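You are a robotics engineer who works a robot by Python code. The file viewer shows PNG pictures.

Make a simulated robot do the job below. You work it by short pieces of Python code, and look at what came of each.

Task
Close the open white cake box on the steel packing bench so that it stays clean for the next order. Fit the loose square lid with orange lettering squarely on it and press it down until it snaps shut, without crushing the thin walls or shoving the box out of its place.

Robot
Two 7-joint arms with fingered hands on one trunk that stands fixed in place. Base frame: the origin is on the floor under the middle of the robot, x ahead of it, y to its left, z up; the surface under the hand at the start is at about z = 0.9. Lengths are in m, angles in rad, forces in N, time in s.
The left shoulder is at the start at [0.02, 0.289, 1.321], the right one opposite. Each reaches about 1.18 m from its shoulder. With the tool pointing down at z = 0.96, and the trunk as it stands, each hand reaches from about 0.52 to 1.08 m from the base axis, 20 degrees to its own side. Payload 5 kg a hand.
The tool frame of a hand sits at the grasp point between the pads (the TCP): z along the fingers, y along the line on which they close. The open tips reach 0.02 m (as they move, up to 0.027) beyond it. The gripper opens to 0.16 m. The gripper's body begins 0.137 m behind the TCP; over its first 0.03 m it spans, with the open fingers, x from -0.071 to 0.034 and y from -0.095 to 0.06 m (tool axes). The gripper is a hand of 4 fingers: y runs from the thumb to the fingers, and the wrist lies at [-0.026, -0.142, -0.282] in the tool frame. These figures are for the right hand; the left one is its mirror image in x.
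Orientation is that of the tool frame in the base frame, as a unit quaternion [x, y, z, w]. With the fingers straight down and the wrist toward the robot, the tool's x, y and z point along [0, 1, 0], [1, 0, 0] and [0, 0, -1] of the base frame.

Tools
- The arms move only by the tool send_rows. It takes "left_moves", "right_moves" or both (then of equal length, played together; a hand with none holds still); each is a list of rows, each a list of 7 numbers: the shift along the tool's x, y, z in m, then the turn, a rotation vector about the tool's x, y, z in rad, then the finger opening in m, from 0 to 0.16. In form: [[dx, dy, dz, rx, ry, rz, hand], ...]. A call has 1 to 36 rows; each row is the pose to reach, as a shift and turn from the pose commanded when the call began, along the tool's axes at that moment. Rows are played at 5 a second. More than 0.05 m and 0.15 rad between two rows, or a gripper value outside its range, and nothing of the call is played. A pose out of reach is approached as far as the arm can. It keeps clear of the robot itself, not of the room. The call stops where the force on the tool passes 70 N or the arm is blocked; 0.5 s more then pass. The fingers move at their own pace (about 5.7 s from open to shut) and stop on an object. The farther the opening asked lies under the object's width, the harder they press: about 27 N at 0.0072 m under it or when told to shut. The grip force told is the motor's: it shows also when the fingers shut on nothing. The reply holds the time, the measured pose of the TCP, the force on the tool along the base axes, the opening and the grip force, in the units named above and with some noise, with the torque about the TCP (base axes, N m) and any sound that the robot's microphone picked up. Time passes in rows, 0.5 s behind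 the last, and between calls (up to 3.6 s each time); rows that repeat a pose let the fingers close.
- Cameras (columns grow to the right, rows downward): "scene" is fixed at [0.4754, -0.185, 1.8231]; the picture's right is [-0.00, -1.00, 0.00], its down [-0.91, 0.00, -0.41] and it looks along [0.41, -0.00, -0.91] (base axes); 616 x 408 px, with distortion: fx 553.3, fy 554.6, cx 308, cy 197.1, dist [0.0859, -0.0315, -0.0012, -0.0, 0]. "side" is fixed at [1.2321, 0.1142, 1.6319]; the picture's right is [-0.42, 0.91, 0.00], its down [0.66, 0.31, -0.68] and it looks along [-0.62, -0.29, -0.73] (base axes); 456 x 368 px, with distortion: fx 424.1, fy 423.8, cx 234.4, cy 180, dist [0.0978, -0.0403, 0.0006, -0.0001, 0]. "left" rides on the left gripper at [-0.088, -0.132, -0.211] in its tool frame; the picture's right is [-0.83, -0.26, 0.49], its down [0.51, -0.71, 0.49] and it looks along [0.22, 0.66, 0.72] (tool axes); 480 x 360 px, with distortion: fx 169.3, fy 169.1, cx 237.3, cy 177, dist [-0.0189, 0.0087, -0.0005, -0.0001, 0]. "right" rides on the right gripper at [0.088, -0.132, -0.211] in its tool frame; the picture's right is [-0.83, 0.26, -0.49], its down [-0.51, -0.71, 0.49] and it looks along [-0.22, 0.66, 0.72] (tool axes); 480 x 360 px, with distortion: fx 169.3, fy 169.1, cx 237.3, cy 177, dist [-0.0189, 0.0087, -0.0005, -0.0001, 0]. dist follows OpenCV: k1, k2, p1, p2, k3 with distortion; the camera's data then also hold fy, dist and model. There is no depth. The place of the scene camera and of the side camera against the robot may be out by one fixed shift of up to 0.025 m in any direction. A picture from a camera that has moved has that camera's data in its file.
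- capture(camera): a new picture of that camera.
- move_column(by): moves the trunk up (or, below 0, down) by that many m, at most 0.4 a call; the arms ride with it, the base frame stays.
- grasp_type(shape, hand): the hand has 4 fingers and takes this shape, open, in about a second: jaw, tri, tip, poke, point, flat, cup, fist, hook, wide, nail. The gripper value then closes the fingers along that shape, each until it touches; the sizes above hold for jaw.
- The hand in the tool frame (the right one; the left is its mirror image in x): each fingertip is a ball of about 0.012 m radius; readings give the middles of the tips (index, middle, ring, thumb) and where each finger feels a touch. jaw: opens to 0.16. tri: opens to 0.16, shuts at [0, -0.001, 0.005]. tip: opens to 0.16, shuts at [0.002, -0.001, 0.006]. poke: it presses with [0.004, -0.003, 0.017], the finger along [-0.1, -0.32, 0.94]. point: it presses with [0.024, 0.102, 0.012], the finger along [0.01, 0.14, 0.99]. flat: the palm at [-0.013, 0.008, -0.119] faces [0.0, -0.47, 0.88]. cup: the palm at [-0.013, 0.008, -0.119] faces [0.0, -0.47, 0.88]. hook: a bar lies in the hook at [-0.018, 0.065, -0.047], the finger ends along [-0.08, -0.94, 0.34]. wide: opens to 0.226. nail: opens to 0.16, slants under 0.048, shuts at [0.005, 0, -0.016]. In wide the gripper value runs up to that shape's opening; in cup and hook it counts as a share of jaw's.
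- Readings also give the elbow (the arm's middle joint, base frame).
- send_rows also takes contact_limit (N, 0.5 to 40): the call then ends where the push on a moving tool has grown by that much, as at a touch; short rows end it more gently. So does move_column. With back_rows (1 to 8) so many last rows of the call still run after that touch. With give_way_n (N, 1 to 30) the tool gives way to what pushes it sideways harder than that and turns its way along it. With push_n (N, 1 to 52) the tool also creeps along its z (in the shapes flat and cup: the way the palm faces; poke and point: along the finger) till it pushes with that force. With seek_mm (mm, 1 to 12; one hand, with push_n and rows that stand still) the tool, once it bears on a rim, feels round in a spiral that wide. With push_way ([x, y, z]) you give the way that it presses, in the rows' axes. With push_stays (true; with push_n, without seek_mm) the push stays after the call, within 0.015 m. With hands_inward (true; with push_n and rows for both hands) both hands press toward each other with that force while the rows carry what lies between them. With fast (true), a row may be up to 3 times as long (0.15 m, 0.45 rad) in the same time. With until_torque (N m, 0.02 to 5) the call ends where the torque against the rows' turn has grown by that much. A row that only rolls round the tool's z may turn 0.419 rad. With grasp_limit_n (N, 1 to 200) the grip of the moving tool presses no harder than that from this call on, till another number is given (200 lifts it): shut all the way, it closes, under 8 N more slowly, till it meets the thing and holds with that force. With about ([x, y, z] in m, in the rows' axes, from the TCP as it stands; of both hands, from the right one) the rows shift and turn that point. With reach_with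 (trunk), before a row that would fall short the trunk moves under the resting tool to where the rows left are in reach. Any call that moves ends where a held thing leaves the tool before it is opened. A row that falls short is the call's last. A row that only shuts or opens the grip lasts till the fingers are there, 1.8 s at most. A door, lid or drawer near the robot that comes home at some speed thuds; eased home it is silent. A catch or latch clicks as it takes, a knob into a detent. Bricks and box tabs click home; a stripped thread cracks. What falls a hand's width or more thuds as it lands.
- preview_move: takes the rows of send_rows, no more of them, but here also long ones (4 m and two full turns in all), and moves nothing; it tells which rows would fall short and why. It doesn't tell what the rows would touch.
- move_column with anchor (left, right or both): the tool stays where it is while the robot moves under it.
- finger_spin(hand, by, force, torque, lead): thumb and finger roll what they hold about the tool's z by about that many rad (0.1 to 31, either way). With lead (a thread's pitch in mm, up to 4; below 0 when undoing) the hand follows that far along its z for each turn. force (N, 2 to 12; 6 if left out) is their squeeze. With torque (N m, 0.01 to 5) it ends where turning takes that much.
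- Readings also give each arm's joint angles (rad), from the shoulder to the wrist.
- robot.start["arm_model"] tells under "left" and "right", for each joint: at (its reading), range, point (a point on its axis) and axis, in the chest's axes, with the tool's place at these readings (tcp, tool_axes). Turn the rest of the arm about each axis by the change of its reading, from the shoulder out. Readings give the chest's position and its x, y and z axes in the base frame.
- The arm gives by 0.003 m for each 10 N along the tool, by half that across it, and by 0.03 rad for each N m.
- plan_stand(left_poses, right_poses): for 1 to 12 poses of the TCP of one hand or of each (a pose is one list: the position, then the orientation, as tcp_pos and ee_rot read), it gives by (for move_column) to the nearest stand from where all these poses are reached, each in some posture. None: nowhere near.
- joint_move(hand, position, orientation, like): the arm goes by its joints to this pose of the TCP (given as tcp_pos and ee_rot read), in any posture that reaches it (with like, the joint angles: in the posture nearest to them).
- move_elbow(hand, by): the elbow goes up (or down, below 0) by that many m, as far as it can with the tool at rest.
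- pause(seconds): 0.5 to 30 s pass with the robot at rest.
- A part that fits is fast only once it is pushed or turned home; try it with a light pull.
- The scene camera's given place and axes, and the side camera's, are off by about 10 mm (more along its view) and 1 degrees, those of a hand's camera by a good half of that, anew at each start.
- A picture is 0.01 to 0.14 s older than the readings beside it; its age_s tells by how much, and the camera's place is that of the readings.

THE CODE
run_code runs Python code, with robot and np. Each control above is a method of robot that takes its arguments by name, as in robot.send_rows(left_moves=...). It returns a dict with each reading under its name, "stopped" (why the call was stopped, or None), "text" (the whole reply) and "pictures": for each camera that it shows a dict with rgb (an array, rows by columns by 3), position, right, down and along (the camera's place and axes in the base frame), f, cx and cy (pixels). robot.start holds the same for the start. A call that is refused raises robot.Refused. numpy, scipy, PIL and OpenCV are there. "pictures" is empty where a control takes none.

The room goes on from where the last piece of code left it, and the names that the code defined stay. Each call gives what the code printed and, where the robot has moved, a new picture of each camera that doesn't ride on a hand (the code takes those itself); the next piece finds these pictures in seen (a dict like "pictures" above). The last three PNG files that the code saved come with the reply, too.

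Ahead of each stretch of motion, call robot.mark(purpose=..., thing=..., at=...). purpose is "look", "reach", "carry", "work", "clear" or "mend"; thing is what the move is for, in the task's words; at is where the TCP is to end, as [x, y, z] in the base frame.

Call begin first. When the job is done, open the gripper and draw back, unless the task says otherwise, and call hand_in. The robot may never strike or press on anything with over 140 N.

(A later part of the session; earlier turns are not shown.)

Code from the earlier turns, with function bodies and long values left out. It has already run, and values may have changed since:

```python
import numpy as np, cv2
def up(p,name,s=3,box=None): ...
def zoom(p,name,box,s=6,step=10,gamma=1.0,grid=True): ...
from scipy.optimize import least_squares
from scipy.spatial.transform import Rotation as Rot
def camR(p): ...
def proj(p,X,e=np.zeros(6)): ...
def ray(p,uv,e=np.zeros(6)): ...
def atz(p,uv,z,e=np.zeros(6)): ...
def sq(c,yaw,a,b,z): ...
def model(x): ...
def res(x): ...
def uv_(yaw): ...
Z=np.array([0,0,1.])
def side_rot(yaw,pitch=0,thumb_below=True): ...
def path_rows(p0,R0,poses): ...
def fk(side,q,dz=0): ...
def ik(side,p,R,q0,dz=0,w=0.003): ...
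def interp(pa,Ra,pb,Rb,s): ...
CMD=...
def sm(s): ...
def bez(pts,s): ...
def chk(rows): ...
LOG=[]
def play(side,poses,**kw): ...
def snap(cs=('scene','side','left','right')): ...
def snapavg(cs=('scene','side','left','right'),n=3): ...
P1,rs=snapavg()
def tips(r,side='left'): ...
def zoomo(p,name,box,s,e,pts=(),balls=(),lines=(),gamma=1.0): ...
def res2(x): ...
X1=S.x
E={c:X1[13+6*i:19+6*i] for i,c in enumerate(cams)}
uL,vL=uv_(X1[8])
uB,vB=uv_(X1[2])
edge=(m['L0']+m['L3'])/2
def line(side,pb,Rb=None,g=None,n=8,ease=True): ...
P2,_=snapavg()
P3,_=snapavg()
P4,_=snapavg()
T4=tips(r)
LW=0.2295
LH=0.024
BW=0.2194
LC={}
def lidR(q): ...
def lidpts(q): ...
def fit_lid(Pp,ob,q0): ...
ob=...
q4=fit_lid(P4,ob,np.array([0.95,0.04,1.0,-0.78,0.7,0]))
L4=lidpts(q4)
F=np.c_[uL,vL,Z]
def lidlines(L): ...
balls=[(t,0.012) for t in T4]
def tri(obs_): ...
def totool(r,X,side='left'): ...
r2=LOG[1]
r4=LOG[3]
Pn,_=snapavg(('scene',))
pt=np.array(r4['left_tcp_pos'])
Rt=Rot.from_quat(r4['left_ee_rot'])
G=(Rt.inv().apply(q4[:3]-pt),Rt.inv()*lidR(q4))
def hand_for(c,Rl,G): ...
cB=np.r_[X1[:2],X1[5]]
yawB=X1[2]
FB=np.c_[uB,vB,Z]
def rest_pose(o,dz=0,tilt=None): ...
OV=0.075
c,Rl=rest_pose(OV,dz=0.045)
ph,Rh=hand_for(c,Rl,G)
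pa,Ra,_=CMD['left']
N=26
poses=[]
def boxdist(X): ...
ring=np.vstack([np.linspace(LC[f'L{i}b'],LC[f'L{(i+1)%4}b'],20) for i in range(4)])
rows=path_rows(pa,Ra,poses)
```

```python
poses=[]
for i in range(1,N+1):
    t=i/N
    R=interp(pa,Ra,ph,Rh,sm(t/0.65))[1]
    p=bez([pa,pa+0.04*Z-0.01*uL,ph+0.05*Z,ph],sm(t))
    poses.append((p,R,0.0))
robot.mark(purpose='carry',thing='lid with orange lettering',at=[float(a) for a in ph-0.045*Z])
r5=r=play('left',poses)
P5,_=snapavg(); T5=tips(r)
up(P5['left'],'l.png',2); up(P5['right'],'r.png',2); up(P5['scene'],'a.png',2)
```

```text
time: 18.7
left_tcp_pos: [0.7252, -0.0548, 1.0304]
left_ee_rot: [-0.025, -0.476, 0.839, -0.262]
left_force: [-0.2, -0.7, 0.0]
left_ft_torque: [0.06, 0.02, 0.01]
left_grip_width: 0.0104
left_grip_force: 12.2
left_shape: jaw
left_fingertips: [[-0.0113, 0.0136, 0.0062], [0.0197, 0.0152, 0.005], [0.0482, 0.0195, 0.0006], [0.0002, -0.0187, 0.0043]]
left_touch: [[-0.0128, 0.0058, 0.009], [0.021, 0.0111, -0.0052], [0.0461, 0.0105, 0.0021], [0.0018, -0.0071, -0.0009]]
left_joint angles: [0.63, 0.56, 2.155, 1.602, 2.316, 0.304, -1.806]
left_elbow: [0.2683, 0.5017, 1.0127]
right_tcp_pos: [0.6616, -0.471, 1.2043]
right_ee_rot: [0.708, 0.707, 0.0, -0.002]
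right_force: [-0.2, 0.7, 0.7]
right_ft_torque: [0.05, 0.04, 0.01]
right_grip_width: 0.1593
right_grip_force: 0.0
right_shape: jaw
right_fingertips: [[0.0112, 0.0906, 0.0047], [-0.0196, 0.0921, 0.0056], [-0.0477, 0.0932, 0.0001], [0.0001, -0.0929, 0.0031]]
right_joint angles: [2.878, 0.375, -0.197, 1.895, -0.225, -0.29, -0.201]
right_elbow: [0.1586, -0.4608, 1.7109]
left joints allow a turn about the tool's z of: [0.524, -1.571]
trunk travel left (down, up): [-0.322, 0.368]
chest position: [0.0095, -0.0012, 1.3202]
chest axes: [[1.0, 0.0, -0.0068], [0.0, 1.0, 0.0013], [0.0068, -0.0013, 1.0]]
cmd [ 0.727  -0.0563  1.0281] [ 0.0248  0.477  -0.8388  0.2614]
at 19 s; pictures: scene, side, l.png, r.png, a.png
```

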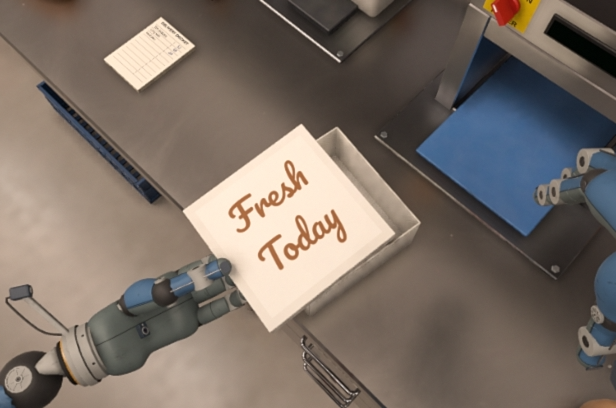

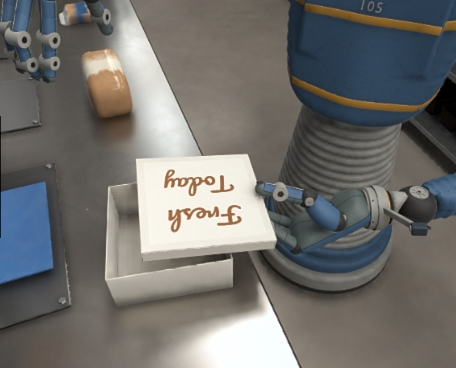

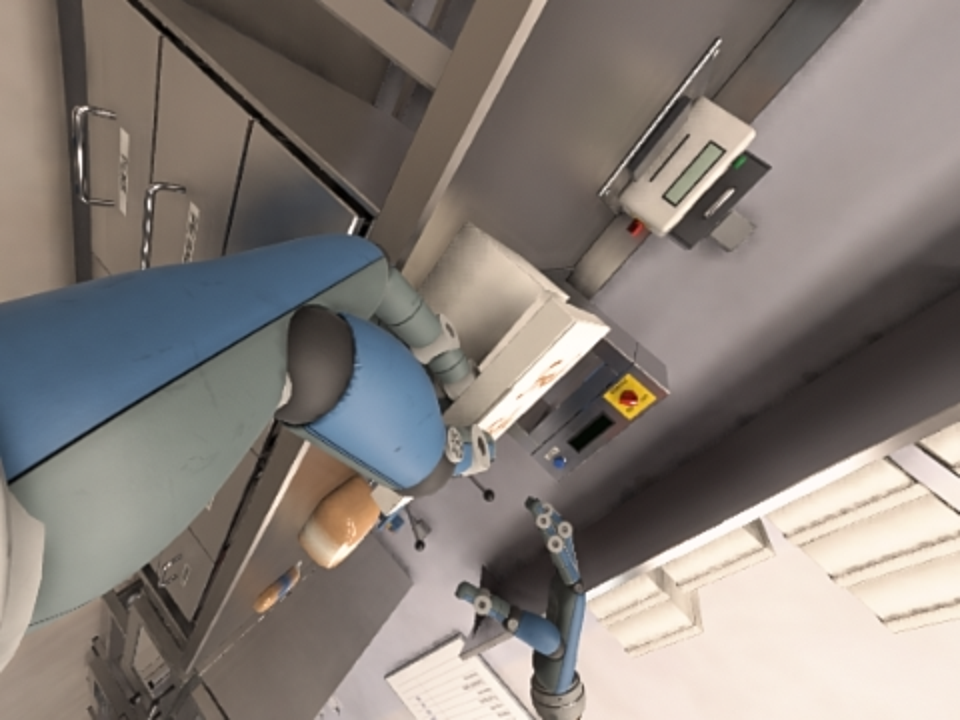

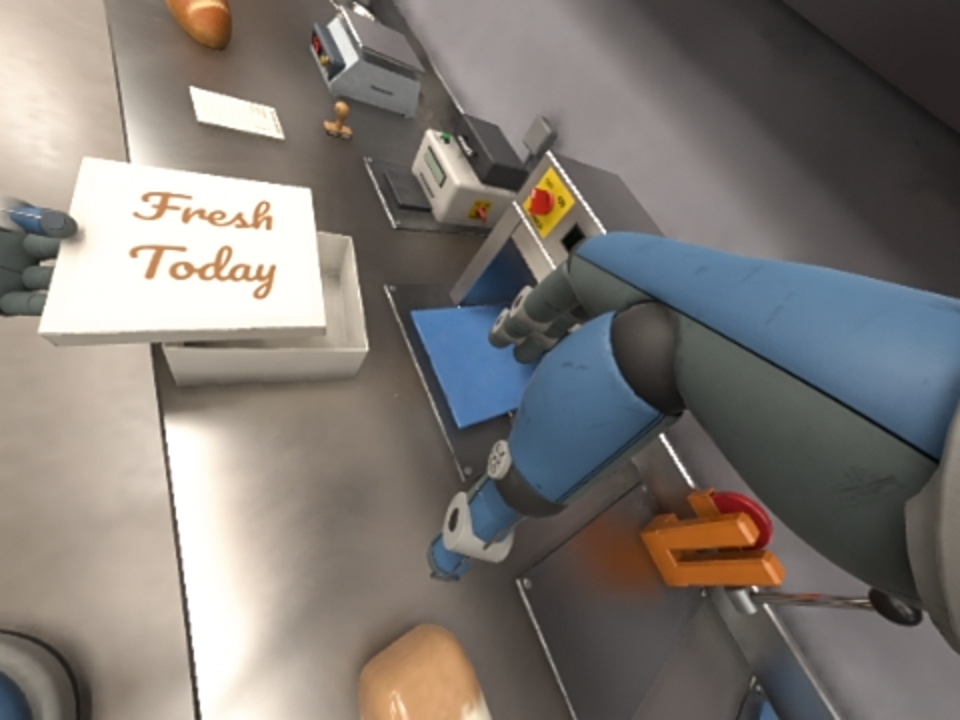

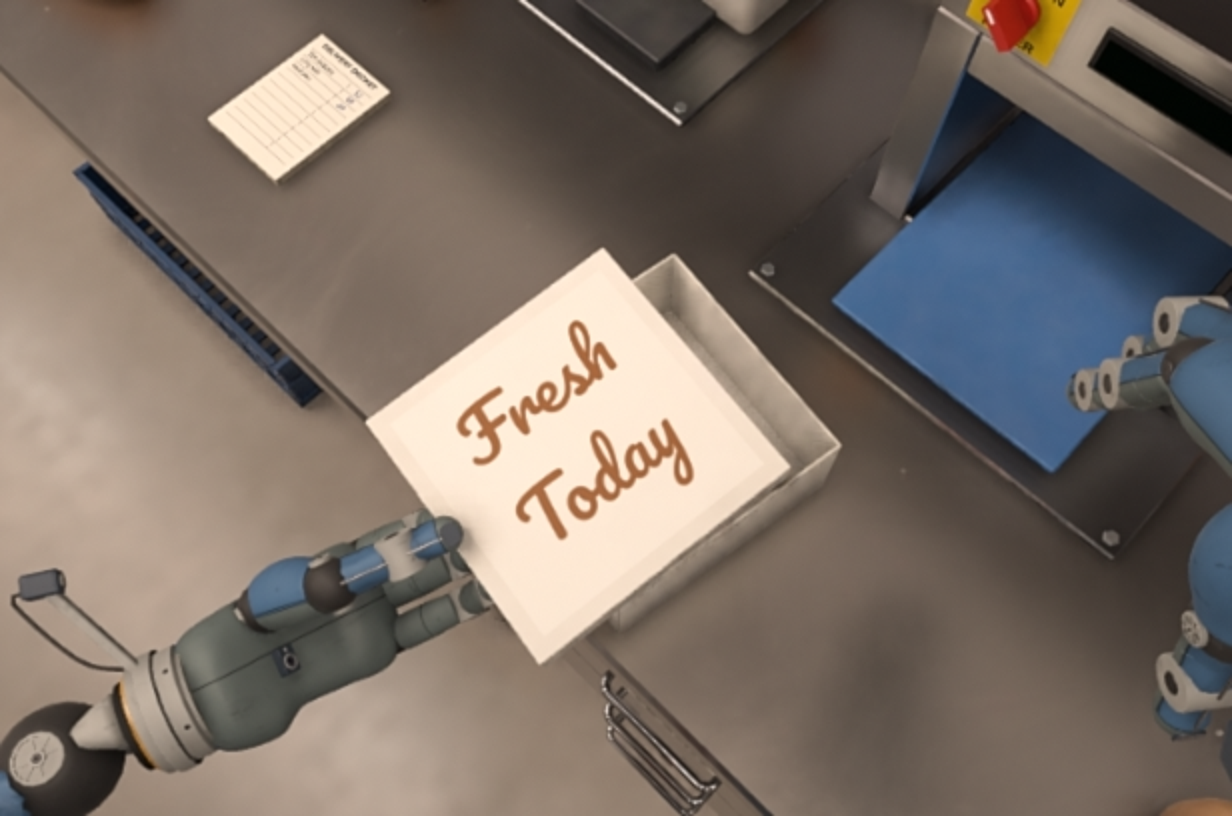

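```python
from scipy.ndimage import map_coordinates, gaussian_filter1d
SG=[(-1,1),(1,1),(1,-1),(-1,-1)]
def cub(q,w,h):
    R=lidR(q); top=[q[:3]+R.apply([a*w/2,b*w/2,0]) for a,b in SG]; bot=[t+R.apply([0,0,-h]) for t in top]
    ed={}
    for i in range(4):
        ed[f't{i}']=(top[i],top[(i+1)%4]); ed[f'b{i}']=(bot[i],bot[(i+1)%4]); ed[f'v{i}']=(top[i],bot[i])
    return ed
FN=[np.array(n,float) for n in [(0,1,0),(1,0,0),(0,-1,0),(-1,0,0)]]
def silh(q,w,h,cam):
    c=lidR(q).inv().apply(cam-q[:3]); f=[c@n>w/2 for n in FN]; t=c[2]>0; b=c[2]<-h
    return [f't{i}' for i in range(4) if t!=f[i]]+[f'b{i}' for i in range(4) if b!=f[i]]+[f'v{i}' for i in range(4) if f[i]!=f[i-1]]
def hits(q,w,h,cam,X,mar=0.004):
    R=lidR(q).inv(); a=R.apply(cam-q[:3]); d=R.apply(X-q[:3])-a
    lo=np.array([-w/2,-w/2,-h])-mar; hi=np.array([w/2,w/2,0])+mar
    t1=(lo-a)/d; t2=(hi-a)/d; tn=np.minimum(t1,t2).max(); tf=np.maximum(t1,t2).min()
    return tn<tf and tn<1 and tf>0
def find_edges(p,e,q,w,h,occ=(),names=None,rng=3.0,thr=8,avoid=None,n=30):
    g=(p['rgb'].astype(float)).mean(2); cam=np.array(p['position']); ed=cub(q,w,h); out=[]
    for k in (names or silh(q,w,h,cam)):
        A,B=ed[k]; nn=n if k[0]!='v' else max(2,int(n*h/w))
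        for s in np.linspace(0.06,0.94,nn) if k[0]!='v' else np.linspace(0.25,0.75,nn):
            X=A+(B-A)*s
            if any(hits(*o,cam,X) for o in occ): continue
            if avoid is not None and np.linalg.norm(np.cross(avoid-cam,(X-cam)/np.linalg.norm(X-cam)),axis=1).min()<0.022: continue
            a,b=proj(p,[X,X+(B-A)*0.01],e); t=(b-a)/np.linalg.norm(b-a); nr=np.array([-t[1],t[0]])
            if not(4<a[0]<g.shape[1]-5 and 4<a[1]<g.shape[0]-5): continue
            ss=np.arange(-rng-2,rng+2.01,0.1)
            pr=np.mean([map_coordinates(g,[(a[1]+j*t[1])+ss*nr[1],(a[0]+j*t[0])+ss*nr[0]],order=1) for j in(-1.5,-.75,0,.75,1.5)],0)
            d=np.abs(gaussian_filter1d(pr,5,order=1))*10; i=np.argmax(d[20:-20])+20
            if d[i]<thr or i in(20,len(ss)-21): continue
            wv=np.clip(d[i-15:i+16]-0.4*d[i],0,None); o=(ss[i-15:i+16]*wv).sum()/wv.sum()
            out.append((k,s,a+o*nr,nr))
    return out
def eres(p,e,q,w,h,ms):
    if not ms: return np.zeros(0)
    ed=cub(q,w,h); X=np.array([ed[k][0]+(ed[k][1]-ed[k][0])*s for k,s,_,_ in ms])
    return ((proj(p,X,e)-np.array([m_[2] for m_ in ms]))*np.array([m_[3] for m_ in ms])).sum(1)
C3=['scene','side','right']
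for k in('position','right','down','along'):
    av=np.mean([Pp['right'][k] for Pp in (P1,P2,P3,P4,P5)],0)
    for Pp in (P1,P2,P3,P4,P5): Pp['right'][k]=av
RC={k:P5['right'][k] for k in('position','right','down','along')}
qB=np.r_[cB,yawB,0,0]; BH=0.096; qL0=np.r_[X1[6:8],X1[11],X1[8],0,0]
def lid_from_hand(r,G):
    p=np.array(r['left_tcp_pos']); R=Rot.from_quat(r['left_ee_rot']); return np.r_[p+R.apply(G[0]),(R*G[1]).as_euler('ZYX')]
def rel(q,qb=None):
    qb=qB if qb is None else qb
    return ((lidR(qb).inv().apply(q[:3]-qb[:3]))*1000).round(1),np.degrees((lidR(qb).inv()*lidR(q)).as_euler('ZYX')).round(2)
q5=fit_lid(P5,{'scene':{'L0':(182.7,211),'L1':(301.3,123.5),'L2':(395,233.5),'L3':(269.5,332)},'side':{'L2':(136.5,158.5),'L3':(249,154),'L0':(275.5,241.5),'L1':(140,252)},'right':{'L0':(41.5,78),'L1':(155.3,94),'L2':(162.8,162.7),'L3':(18.5,166)}},lid_from_hand(r5,G))
print(rel(lid_from_hand(r5,G)),rel(q5))
y=np.r_[qB[:4],BW,qL0[:4],LW,LH,q5,np.concatenate([E[c] for c in C3])]; y0=y.copy()
def unpack(y): return np.r_[y[:4],0,0],y[4],np.r_[y[5:9],0,0],y[9],y[10],y[11:17],{c:y[17+6*i:23+6*i] for i,c in enumerate(C3)}
for it in range(3):
    qb,bw,ql0,lw,lh,ql,EE=unpack(y); M=[]
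    for c in C3:
        nb=[k for k in silh(qb,bw,BH,P1[c]['position']) if k[0]!='b']
        M.append((c,P1,'B',find_edges(P1[c],EE[c],qb,bw,BH,names=nb,rng=1.5)))
        M.append((c,P4,'B',find_edges(P4[c],EE[c],qb,bw,BH,occ=[(q4,lw,lh)],names=nb,rng=1.5)))
        M.append((c,P1,'L0',find_edges(P1[c],EE[c],ql0,lw,lh,occ=[(qb,bw,BH)],names=[k for k in silh(ql0,lw,lh,P1[c]['position']) if k[0]=='t'],rng=1.5)))
        M.append((c,P5,'L',find_edges(P5[c],EE[c],ql,lw,lh,rng=2,avoid=T5)))
    def f(y):
        qb,bw,ql0,lw,lh,ql,EE=unpack(y); r=[]
        for c,Pp,n,ms in M: r.append(eres(Pp[c],EE[c],*{'B':(qb,bw,BH),'L0':(ql0,lw,lh),'L':(ql,lw,lh)}[n],ms)/0.3)
        r.append((y[:11]-y0[:11])/np.array([.0005]*3+[.002,.0007]+[.0005]*3+[.002,.0007,.0005]))
        r.append((y[17:]-y0[17:])/np.tile([.004]*3+[.004]*3,3))
        return np.concatenate(r)
    S=least_squares(f,y,loss='soft_l1',x_scale=0.001); y=S.x
qb,bw,ql0,lw,lh,ql,EE=unpack(y)
print(qb,bw,ql0,lw,lh); print(rel(ql,qb)); print((y-y0)[17:].reshape(3,6))
for c,Pp,n,ms in M:
    rr=eres(Pp[c],EE[c],*{'B':(qb,bw,BH),'L0':(ql0,lw,lh),'L':(ql,lw,lh)}[n],ms); ks=np.array([m_[0] for m_ in ms])
    print(c,n,{str(k):(int((ks==k).sum()),round(float(np.median(rr[ks==k])),2),round(float(np.std(rr[ks==k])),2)) for k in sorted(set(ks))})
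pts=[a for a,b in cub(ql,lw,lh).values()]+[a for a,b in cub(qb,bw,BH).values()]
zoomo(P5['scene'],'a.png',(170,110,430,345),5,EE['scene'],pts,gamma=1.5)
zoomo(P5['side'],'b.png',(95,140,320,320),6,EE['side'],pts,gamma=1.5)
zoomo(P5['left'],'l.png',(185,100,320,245),8,E['left'],pts,[(t,0.012) for t in T5],gamma=1.5)
```

```text
rms 0.57
(array([-73. ,  -0.5,  56. ]), array([ 0.04, -8.03,  0.01])) (array([-72.2,  -0.4,  52.5]), array([ 0.59, -7.36,  1.61]))
[ 0.8276 -0.2051  0.9969 -0.9561  0.      0.    ] 0.21926854965619216 [ 0.9628  0.0284  0.9227 -0.7833  0.      0.    ] 0.22918437863008503 0.02475918446663788
(array([-72.7,  -1.2,  51.8]), array([ 0.86, -7.23,  1.72]))
[[-0.0015  0.001  -0.0007  0.0005  0.0022 -0.0013]
 [ 0.0018  0.0009 -0.0018  0.0005 -0.0007  0.0052]
 [-0.0027  0.0021 -0.0021  0.0043  0.0074 -0.0033]]
scene B {'t0': (19, 0.13, 0.23), 't1': (30, -0.05, 0.07), 'v0': (12, -0.51, 0.16), 'v2': (13, 0.18, 0.11)}
scene B {'t0': (30, 0.1, 0.06), 't1': (30, -0.03, 0.07), 'v0': (13, -0.47, 0.04), 'v2': (13, 0.22, 0.09)}
scene L0 {'t0': (30, -0.07, 0.07), 't1': (30, 0.1, 0.04)}
scene L {'t0': (30, -0.1, 0.04), 't1': (30, 0.04, 0.07), 't3': (16, -0.22, 0.11), 'v2': (2, -1.11, 0.22), 'v3': (1, 1.33, 0.0)}
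side B {'t1': (30, 0.08, 0.13), 't2': (30, 0.04, 0.16), 't3': (29, -0.65, 0.53), 'v0': (13, 0.02, 0.03), 'v1': (13, 0.27, 0.06)}
side B {'t1': (30, 0.11, 0.14), 't2': (30, 0.04, 0.16), 't3': (29, -0.73, 0.54), 'v0': (3, 0.09, 0.01), 'v1': (13, 0.3, 0.06)}
side L0 {'t2': (27, -0.08, 0.18), 't3': (24, 0.14, 0.07)}
side L {'b0': (30, 0.04, 0.12), 'b1': (30, -0.05, 0.1), 't2': (27, -0.02, 0.11), 't3': (21, 0.28, 0.09), 'v0': (3, 0.4, 0.06), 'v2': (3, 0.16, 0.01)}
right B {'t0': (27, -0.04, 0.76), 't1': (30, 0.09, 0.1), 't3': (30, -0.96, 0.63), 'v2': (13, -0.17, 0.13), 'v3': (13, -0.2, 0.04)}
right B {'t0': (30, -0.02, 0.11), 't1': (30, 0.06, 0.1), 't3': (30, 0.9, 0.89), 'v2': (13, -0.26, 0.12), 'v3': (13, -0.29, 0.02)}
right L0 {'t0': (30, -0.04, 0.14), 't1': (24, 0.11, 0.05), 't3': (30, 0.03, 0.11)}
right L {'b2': (22, -0.02, 0.09), 't0': (28, 0.07, 0.08), 't1': (30, -0.01, 0.1), 't3': (15, -0.03, 0.08), 'v2': (3, 0.22, 0.03), 'v3': (3, -0.05, 1.02)}
at 19 s; pictures: a.png, b.png, l.png
```

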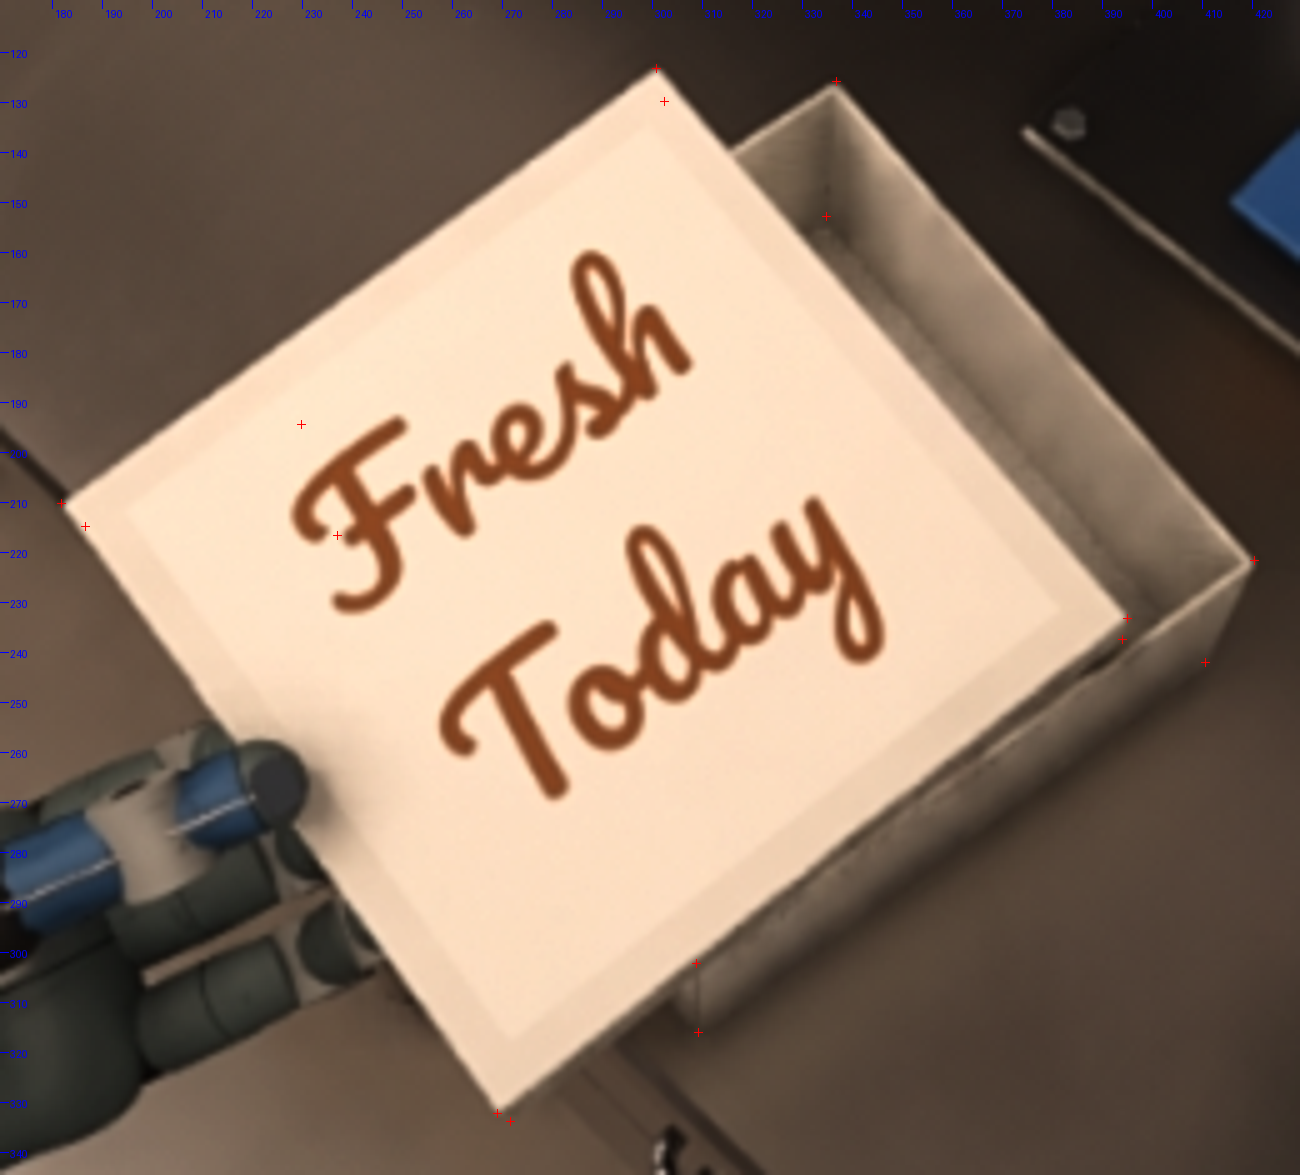

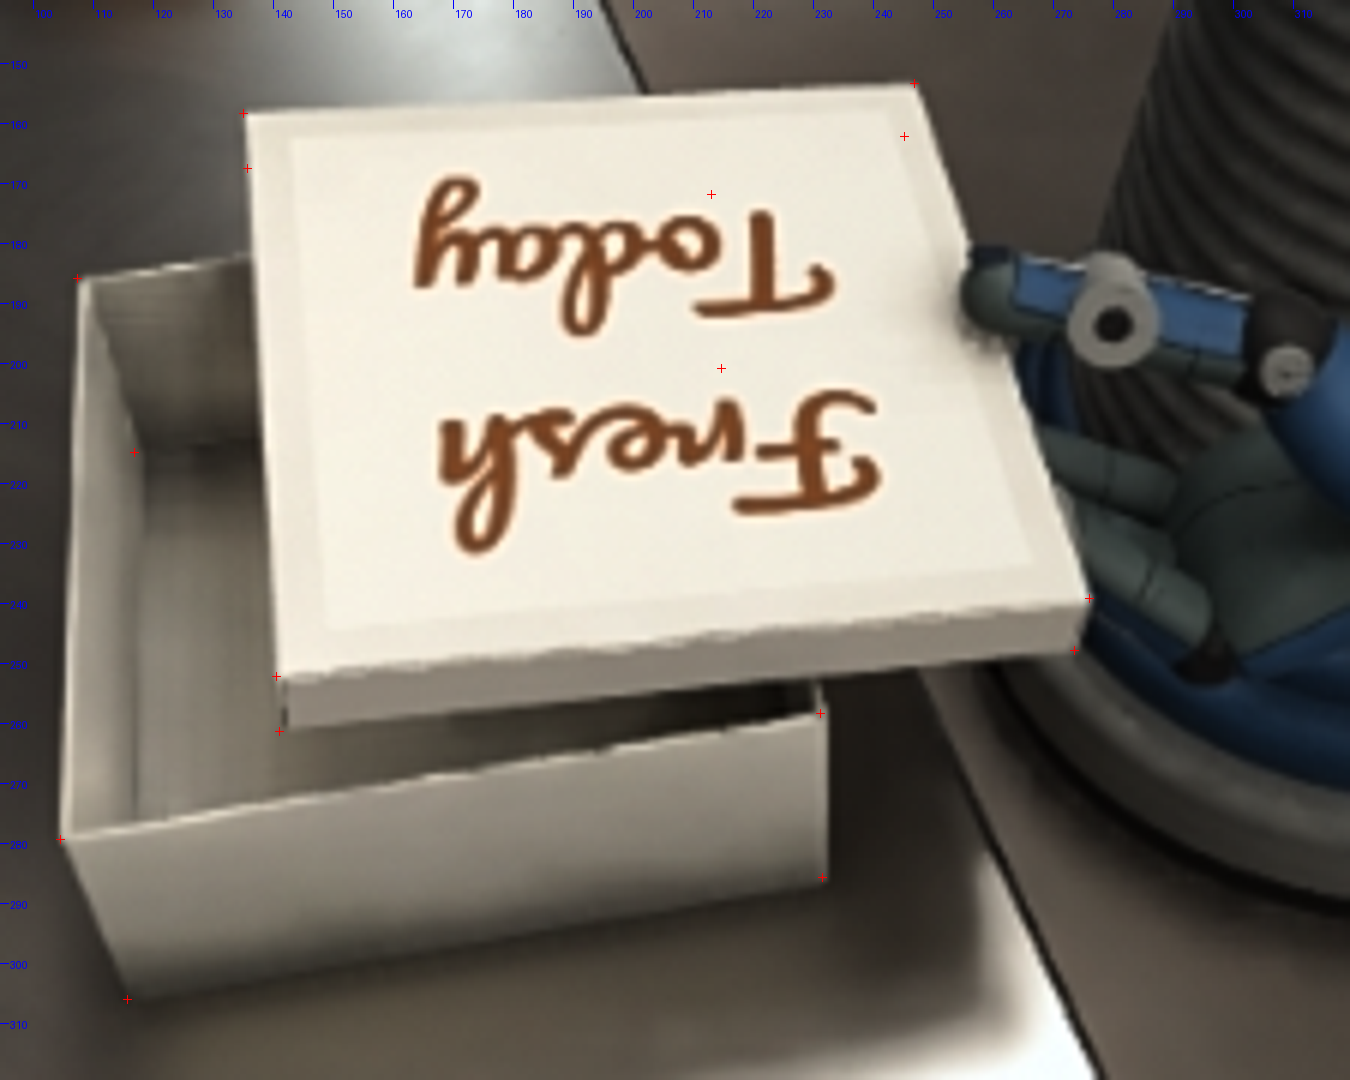

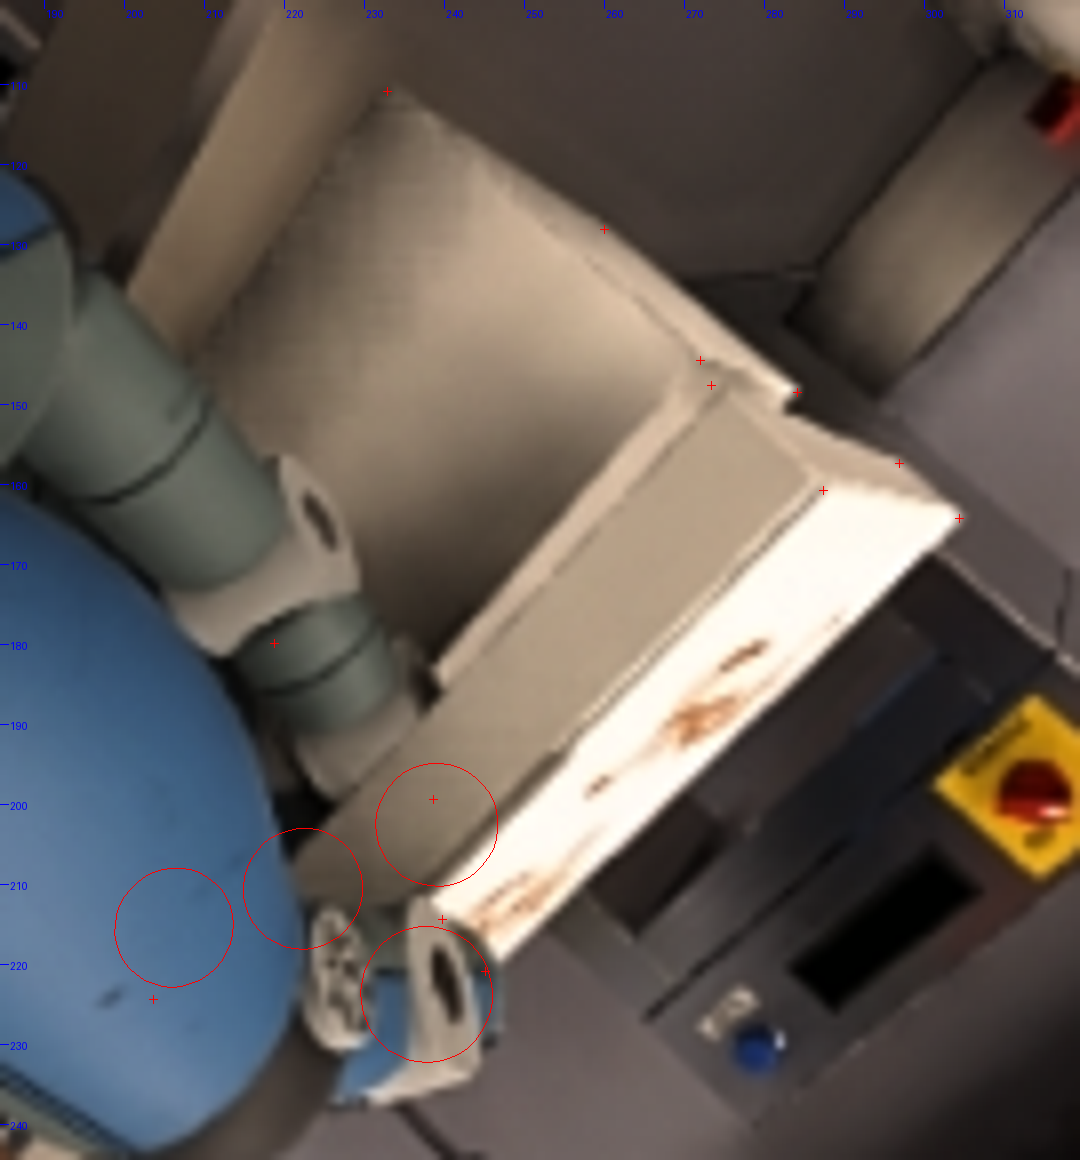

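```python
qB=qb.copy(); BW=bw; LW=lw; LH=0.0243; E.update(EE); cB=qB[:3]; yawB=qB[3]; uB,vB=uv_(yawB); FB=np.c_[uB,vB,Z]; q5=ql.copy()
def corr(q,c,Rl):
    D=Rl*lidR(q).inv(); p,R,_=CMD['left']; pm=np.array(LOG[-1]['left_tcp_pos'])
    return c+D.apply(pm-q[:3])+(p-pm),D*R
def meas_lid(Pp,q,avoid=None,cs=C3,occ=()):
    for rng in (3,2,1.5):
        M={c:find_edges(Pp[c],E[c],q,LW,LH,rng=rng,avoid=avoid,occ=occ) for c in cs}
        q=least_squares(lambda q:np.concatenate([eres(Pp[c],E[c],q,LW,LH,M[c]) for c in cs])/0.3,q,loss='soft_l1',x_scale=0.001).x
    for c in cs:
        rr=eres(Pp[c],E[c],q,LW,LH,M[c]); ks=np.array([m_[0] for m_ in M[c]])
        print(c,{str(k):(int((ks==k).sum()),round(float(np.median(rr[ks==k])),2),round(float(np.std(rr[ks==k])),2)) for k in sorted(set(ks))})
    print('lid rel box',rel(q)); return q
def look(fixr=True):
    Pp,_=snapavg()
    if fixr: Pp['right'].update(RC)
    return Pp
def show(Pp,q,T,lbox=(185,90,330,245)):
    pts=[a for a,b in cub(q,LW,LH).values()]+[a for a,b in cub(qB,BW,BH).values()]
    zoomo(Pp['scene'],'a.png',(170,110,430,345),4,E['scene'],pts,gamma=1.5)
    zoomo(Pp['side'],'b.png',(95,140,320,320),5,E['side'],pts,gamma=1.5)
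    zoomo(Pp['left'],'l.png',lbox,7,E['left'],pts,[(t,0.012) for t in T],gamma=1.5)
c,Rl=rest_pose(OV,dz=0.025); ph,Rh=corr(q5,c,Rl)
robot.mark(purpose='carry',thing='lid with orange lettering',at=[float(a) for a in ph-0.024*Z])
r6=r=play('left',line('left',ph,Rh,n=5))
P6=look(); T6=tips(r); q6=meas_lid(P6,np.r_[c,Rl.as_euler('ZYX')],T6); print('wanted',rel(np.r_[c,Rl.as_euler('ZYX')])); show(P6,q6,T6)
```

```text
time: 20.3
left_tcp_pos: [0.7281, -0.0566, 1.0088]
left_ee_rot: [-0.018, -0.468, 0.847, -0.254]
left_force: [-0.1, 0.7, -0.1]
left_ft_torque: [0.0, 0.0, 0.03]
left_grip_width: 0.0101
left_grip_force: 12.2
left_shape: jaw
left_fingertips: [[-0.0113, 0.0136, 0.0062], [0.0182, 0.0142, 0.0043], [0.0482, 0.0195, 0.0006], [0.0002, -0.0187, 0.0043]]
left_touch: [[-0.0127, 0.0055, 0.0091], [0.0208, 0.0095, -0.0047], [0.0466, 0.0091, 0.0016], [0.0021, -0.0082, -0.0011]]
left_joint angles: [0.578, 0.511, 2.218, 1.534, 2.335, 0.379, -1.866]
left_elbow: [0.2602, 0.487, 0.993]
right_tcp_pos: [0.6616, -0.471, 1.2043]
right_ee_rot: [0.708, 0.707, 0.0, -0.002]
right_force: [0.2, -0.6, -0.6]
right_ft_torque: [0.0, -0.03, -0.01]
right_grip_width: 0.1593
right_grip_force: 0.1
right_shape: jaw
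right_fingertips: [[0.0112, 0.0906, 0.0047], [-0.0196, 0.0921, 0.0056], [-0.0477, 0.0932, 0.0001], [0.0001, -0.0929, 0.0031]]
right_joint angles: [2.878, 0.375, -0.197, 1.895, -0.225, -0.29, -0.201]
right_elbow: [0.1596, -0.4576, 1.7104]
left joints allow a turn about the tool's z of: [0.524, -1.396]
trunk travel left (down, up): [-0.322, 0.368]
chest position: [0.0095, -0.0013, 1.3202]
chest axes: [[1.0, 0.0, -0.0068], [0.0, 1.0, 0.0014], [0.0068, -0.0014, 1.0]]
cmd [ 0.7304 -0.0565  1.0082] [ 0.0185  0.4676 -0.8477  0.2496]
scene {'b2': (3, 0.06, 0.01), 't0': (30, -0.01, 0.05), 't1': (30, 0.01, 0.07), 't3': (16, -0.17, 0.1), 'v2': (1, -1.43, 0.0)}
side {'b0': (21, 0.11, 0.17), 'b1': (30, 0.06, 0.09), 't2': (30, 0.03, 0.09), 't3': (22, 0.3, 0.11), 'v0': (3, 0.15, 0.09), 'v2': (3, 0.11, 0.03)}
right {'b2': (18, 0.19, 0.57), 't0': (28, 0.03, 0.09), 't1': (30, -0.01, 0.12), 't3': (17, -0.01, 0.09), 'v2': (3, 0.29, 0.03), 'v3': (3, 0.01, 0.79)}
lid rel box (array([-70.4,  -0.1,  30.2]), array([ 0.08, -7.48, -0.03]))
wanted (array([-70.8,   0. ,  33.4]), array([-0.  , -7.91,  0.  ]))
at 20 s; pictures: scene, side, a.png, b.png, l.png
```

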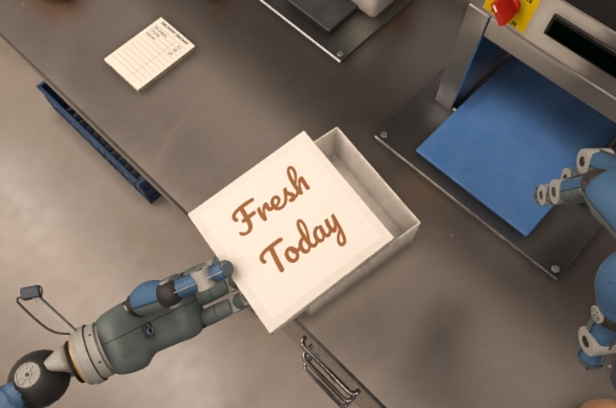

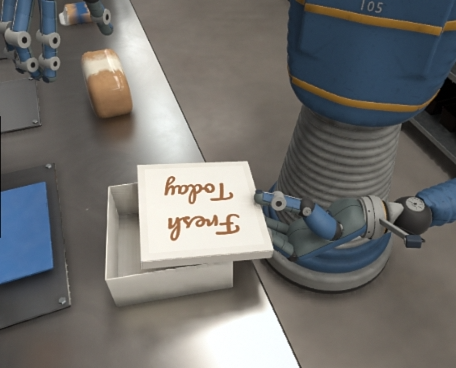

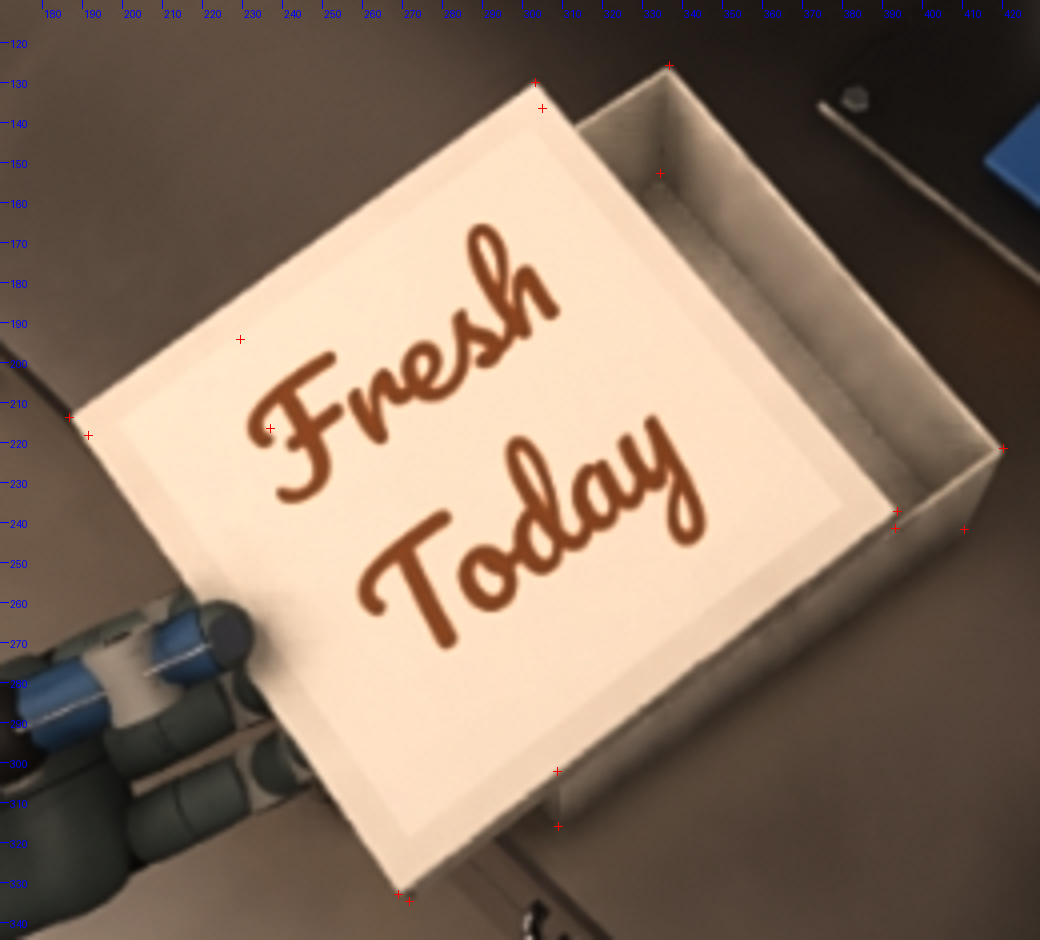

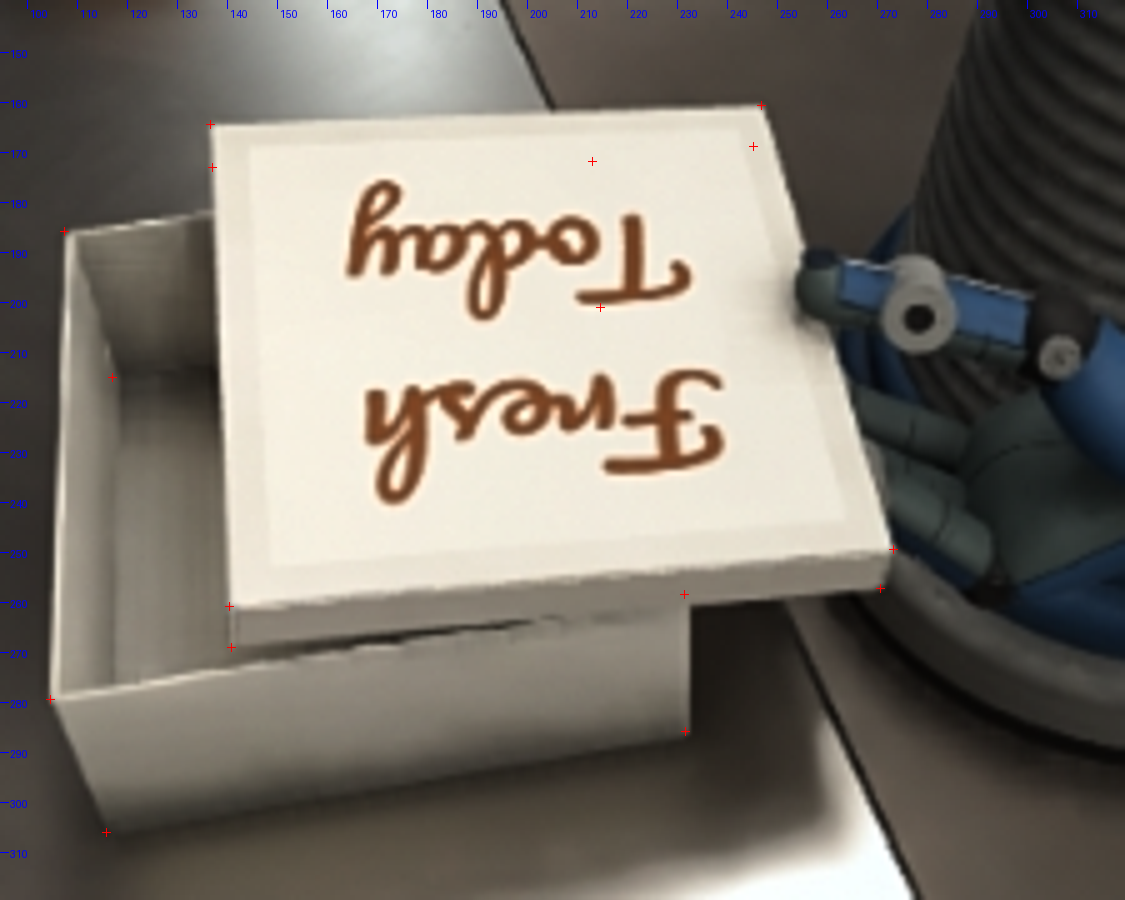

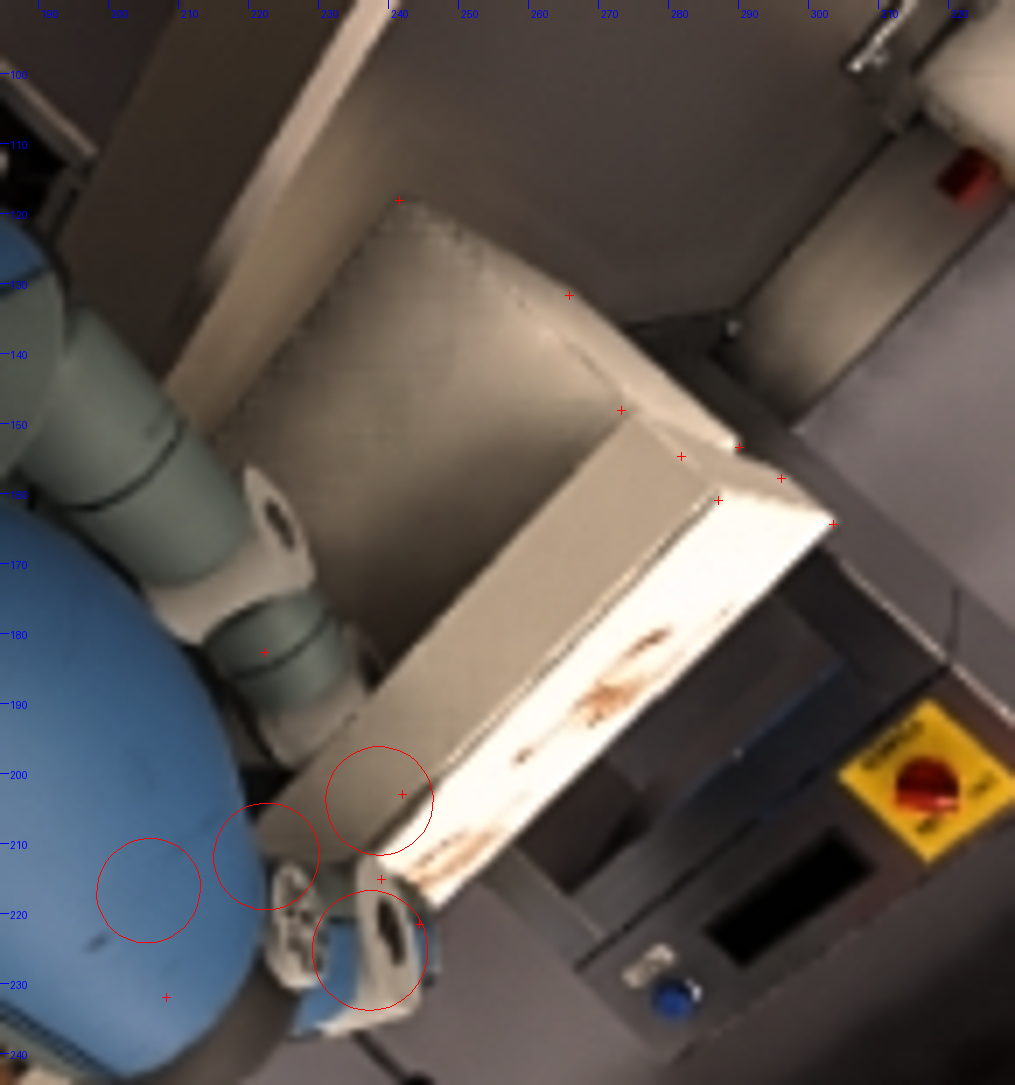

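```python
c,Rl=rest_pose(OV,dz=0.0015); ph,Rh=corr(q6,c,Rl); print((ph-CMD['left'][0])@FB)
robot.mark(purpose='carry',thing='lid with orange lettering',at=[float(a) for a in ph])
r7=r=play('left',line('left',ph,Rh,n=8),contact_limit=2.0)
P7=look(); T7=tips(r); q7=meas_lid(P7,np.r_[c,Rl.as_euler('ZYX')],T7); print('wanted',rel(np.r_[c,Rl.as_euler('ZYX')])); show(P7,q7,T7)
```

```text
[-0.0003  0.0003 -0.0211]
time: 22.3
left_tcp_pos: [0.7283, -0.0566, 0.9881]
left_ee_rot: [-0.022, -0.463, 0.85, -0.251]
left_force: [0.3, -0.7, 0.0]
left_ft_torque: [-0.02, -0.01, -0.01]
left_grip_width: 0.0085
left_grip_force: 12.0
left_shape: jaw
left_fingertips: [[-0.0109, 0.0153, 0.0057], [0.0182, 0.0142, 0.0043], [0.0482, 0.0195, 0.0006], [0.0, -0.0177, 0.0052]]
left_touch: [[-0.0131, 0.0071, 0.0087], [0.0209, 0.0096, -0.0057], [0.0461, 0.009, 0.0025], [0.0022, -0.0083, -0.0003]]
left_joint angles: [0.553, 0.48, 2.243, 1.475, 2.384, 0.431, -1.96]
left_elbow: [0.2523, 0.4706, 0.985]
right_tcp_pos: [0.6616, -0.4711, 1.2042]
right_ee_rot: [0.708, 0.707, 0.0, -0.002]
right_force: [0.3, 0.1, -0.3]
right_ft_torque: [-0.03, -0.02, -0.01]
right_grip_width: 0.1593
right_grip_force: 0.1
right_shape: jaw
right_fingertips: [[0.0112, 0.0906, 0.0047], [-0.0196, 0.0921, 0.0056], [-0.0477, 0.0932, 0.0001], [0.0001, -0.0929, 0.0031]]
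right_joint angles: [2.878, 0.375, -0.197, 1.895, -0.225, -0.29, -0.201]
right_elbow: [0.1596, -0.4576, 1.7104]
left joints allow a turn about the tool's z of: [0.524, -1.396]
trunk travel left (down, up): [-0.322, 0.368]
chest position: [0.0095, -0.0013, 1.3202]
chest axes: [[1.0, 0.0, -0.0068], [0.0, 1.0, 0.0015], [0.0068, -0.0015, 1.0]]
cmd [ 0.7304 -0.0561  0.9871] [ 0.02    0.4646 -0.8492  0.2502]
scene {'t0': (30, -0.07, 0.04), 't1': (30, -0.02, 0.07), 't3': (16, -0.16, 0.08), 'v2': (2, -1.19, 0.33), 'v3': (2, 1.08, 0.15)}
side {'b0': (11, 0.19, 0.12), 'b1': (30, 0.18, 0.06), 't2': (30, -0.01, 0.11), 't3': (22, 0.31, 0.17), 'v0': (3, 0.26, 0.08), 'v2': (3, -0.11, 0.02)}
right {'b2': (10, 0.11, 0.09), 't0': (28, 0.07, 0.09), 't1': (30, -0.07, 0.12), 't3': (18, 0.07, 0.05), 'v2': (3, 1.05, 1.0), 'v3': (2, -0.16, 0.04)}
lid rel box (array([-69.8,  -1.2,   9.2]), array([-0.53, -7.16, -0.03]))
wanted (array([-70.8,   0. ,   9.9]), array([-0.  , -7.91,  0.  ]))
at 22 s; pictures: scene, side, a.png, b.png, l.png
```

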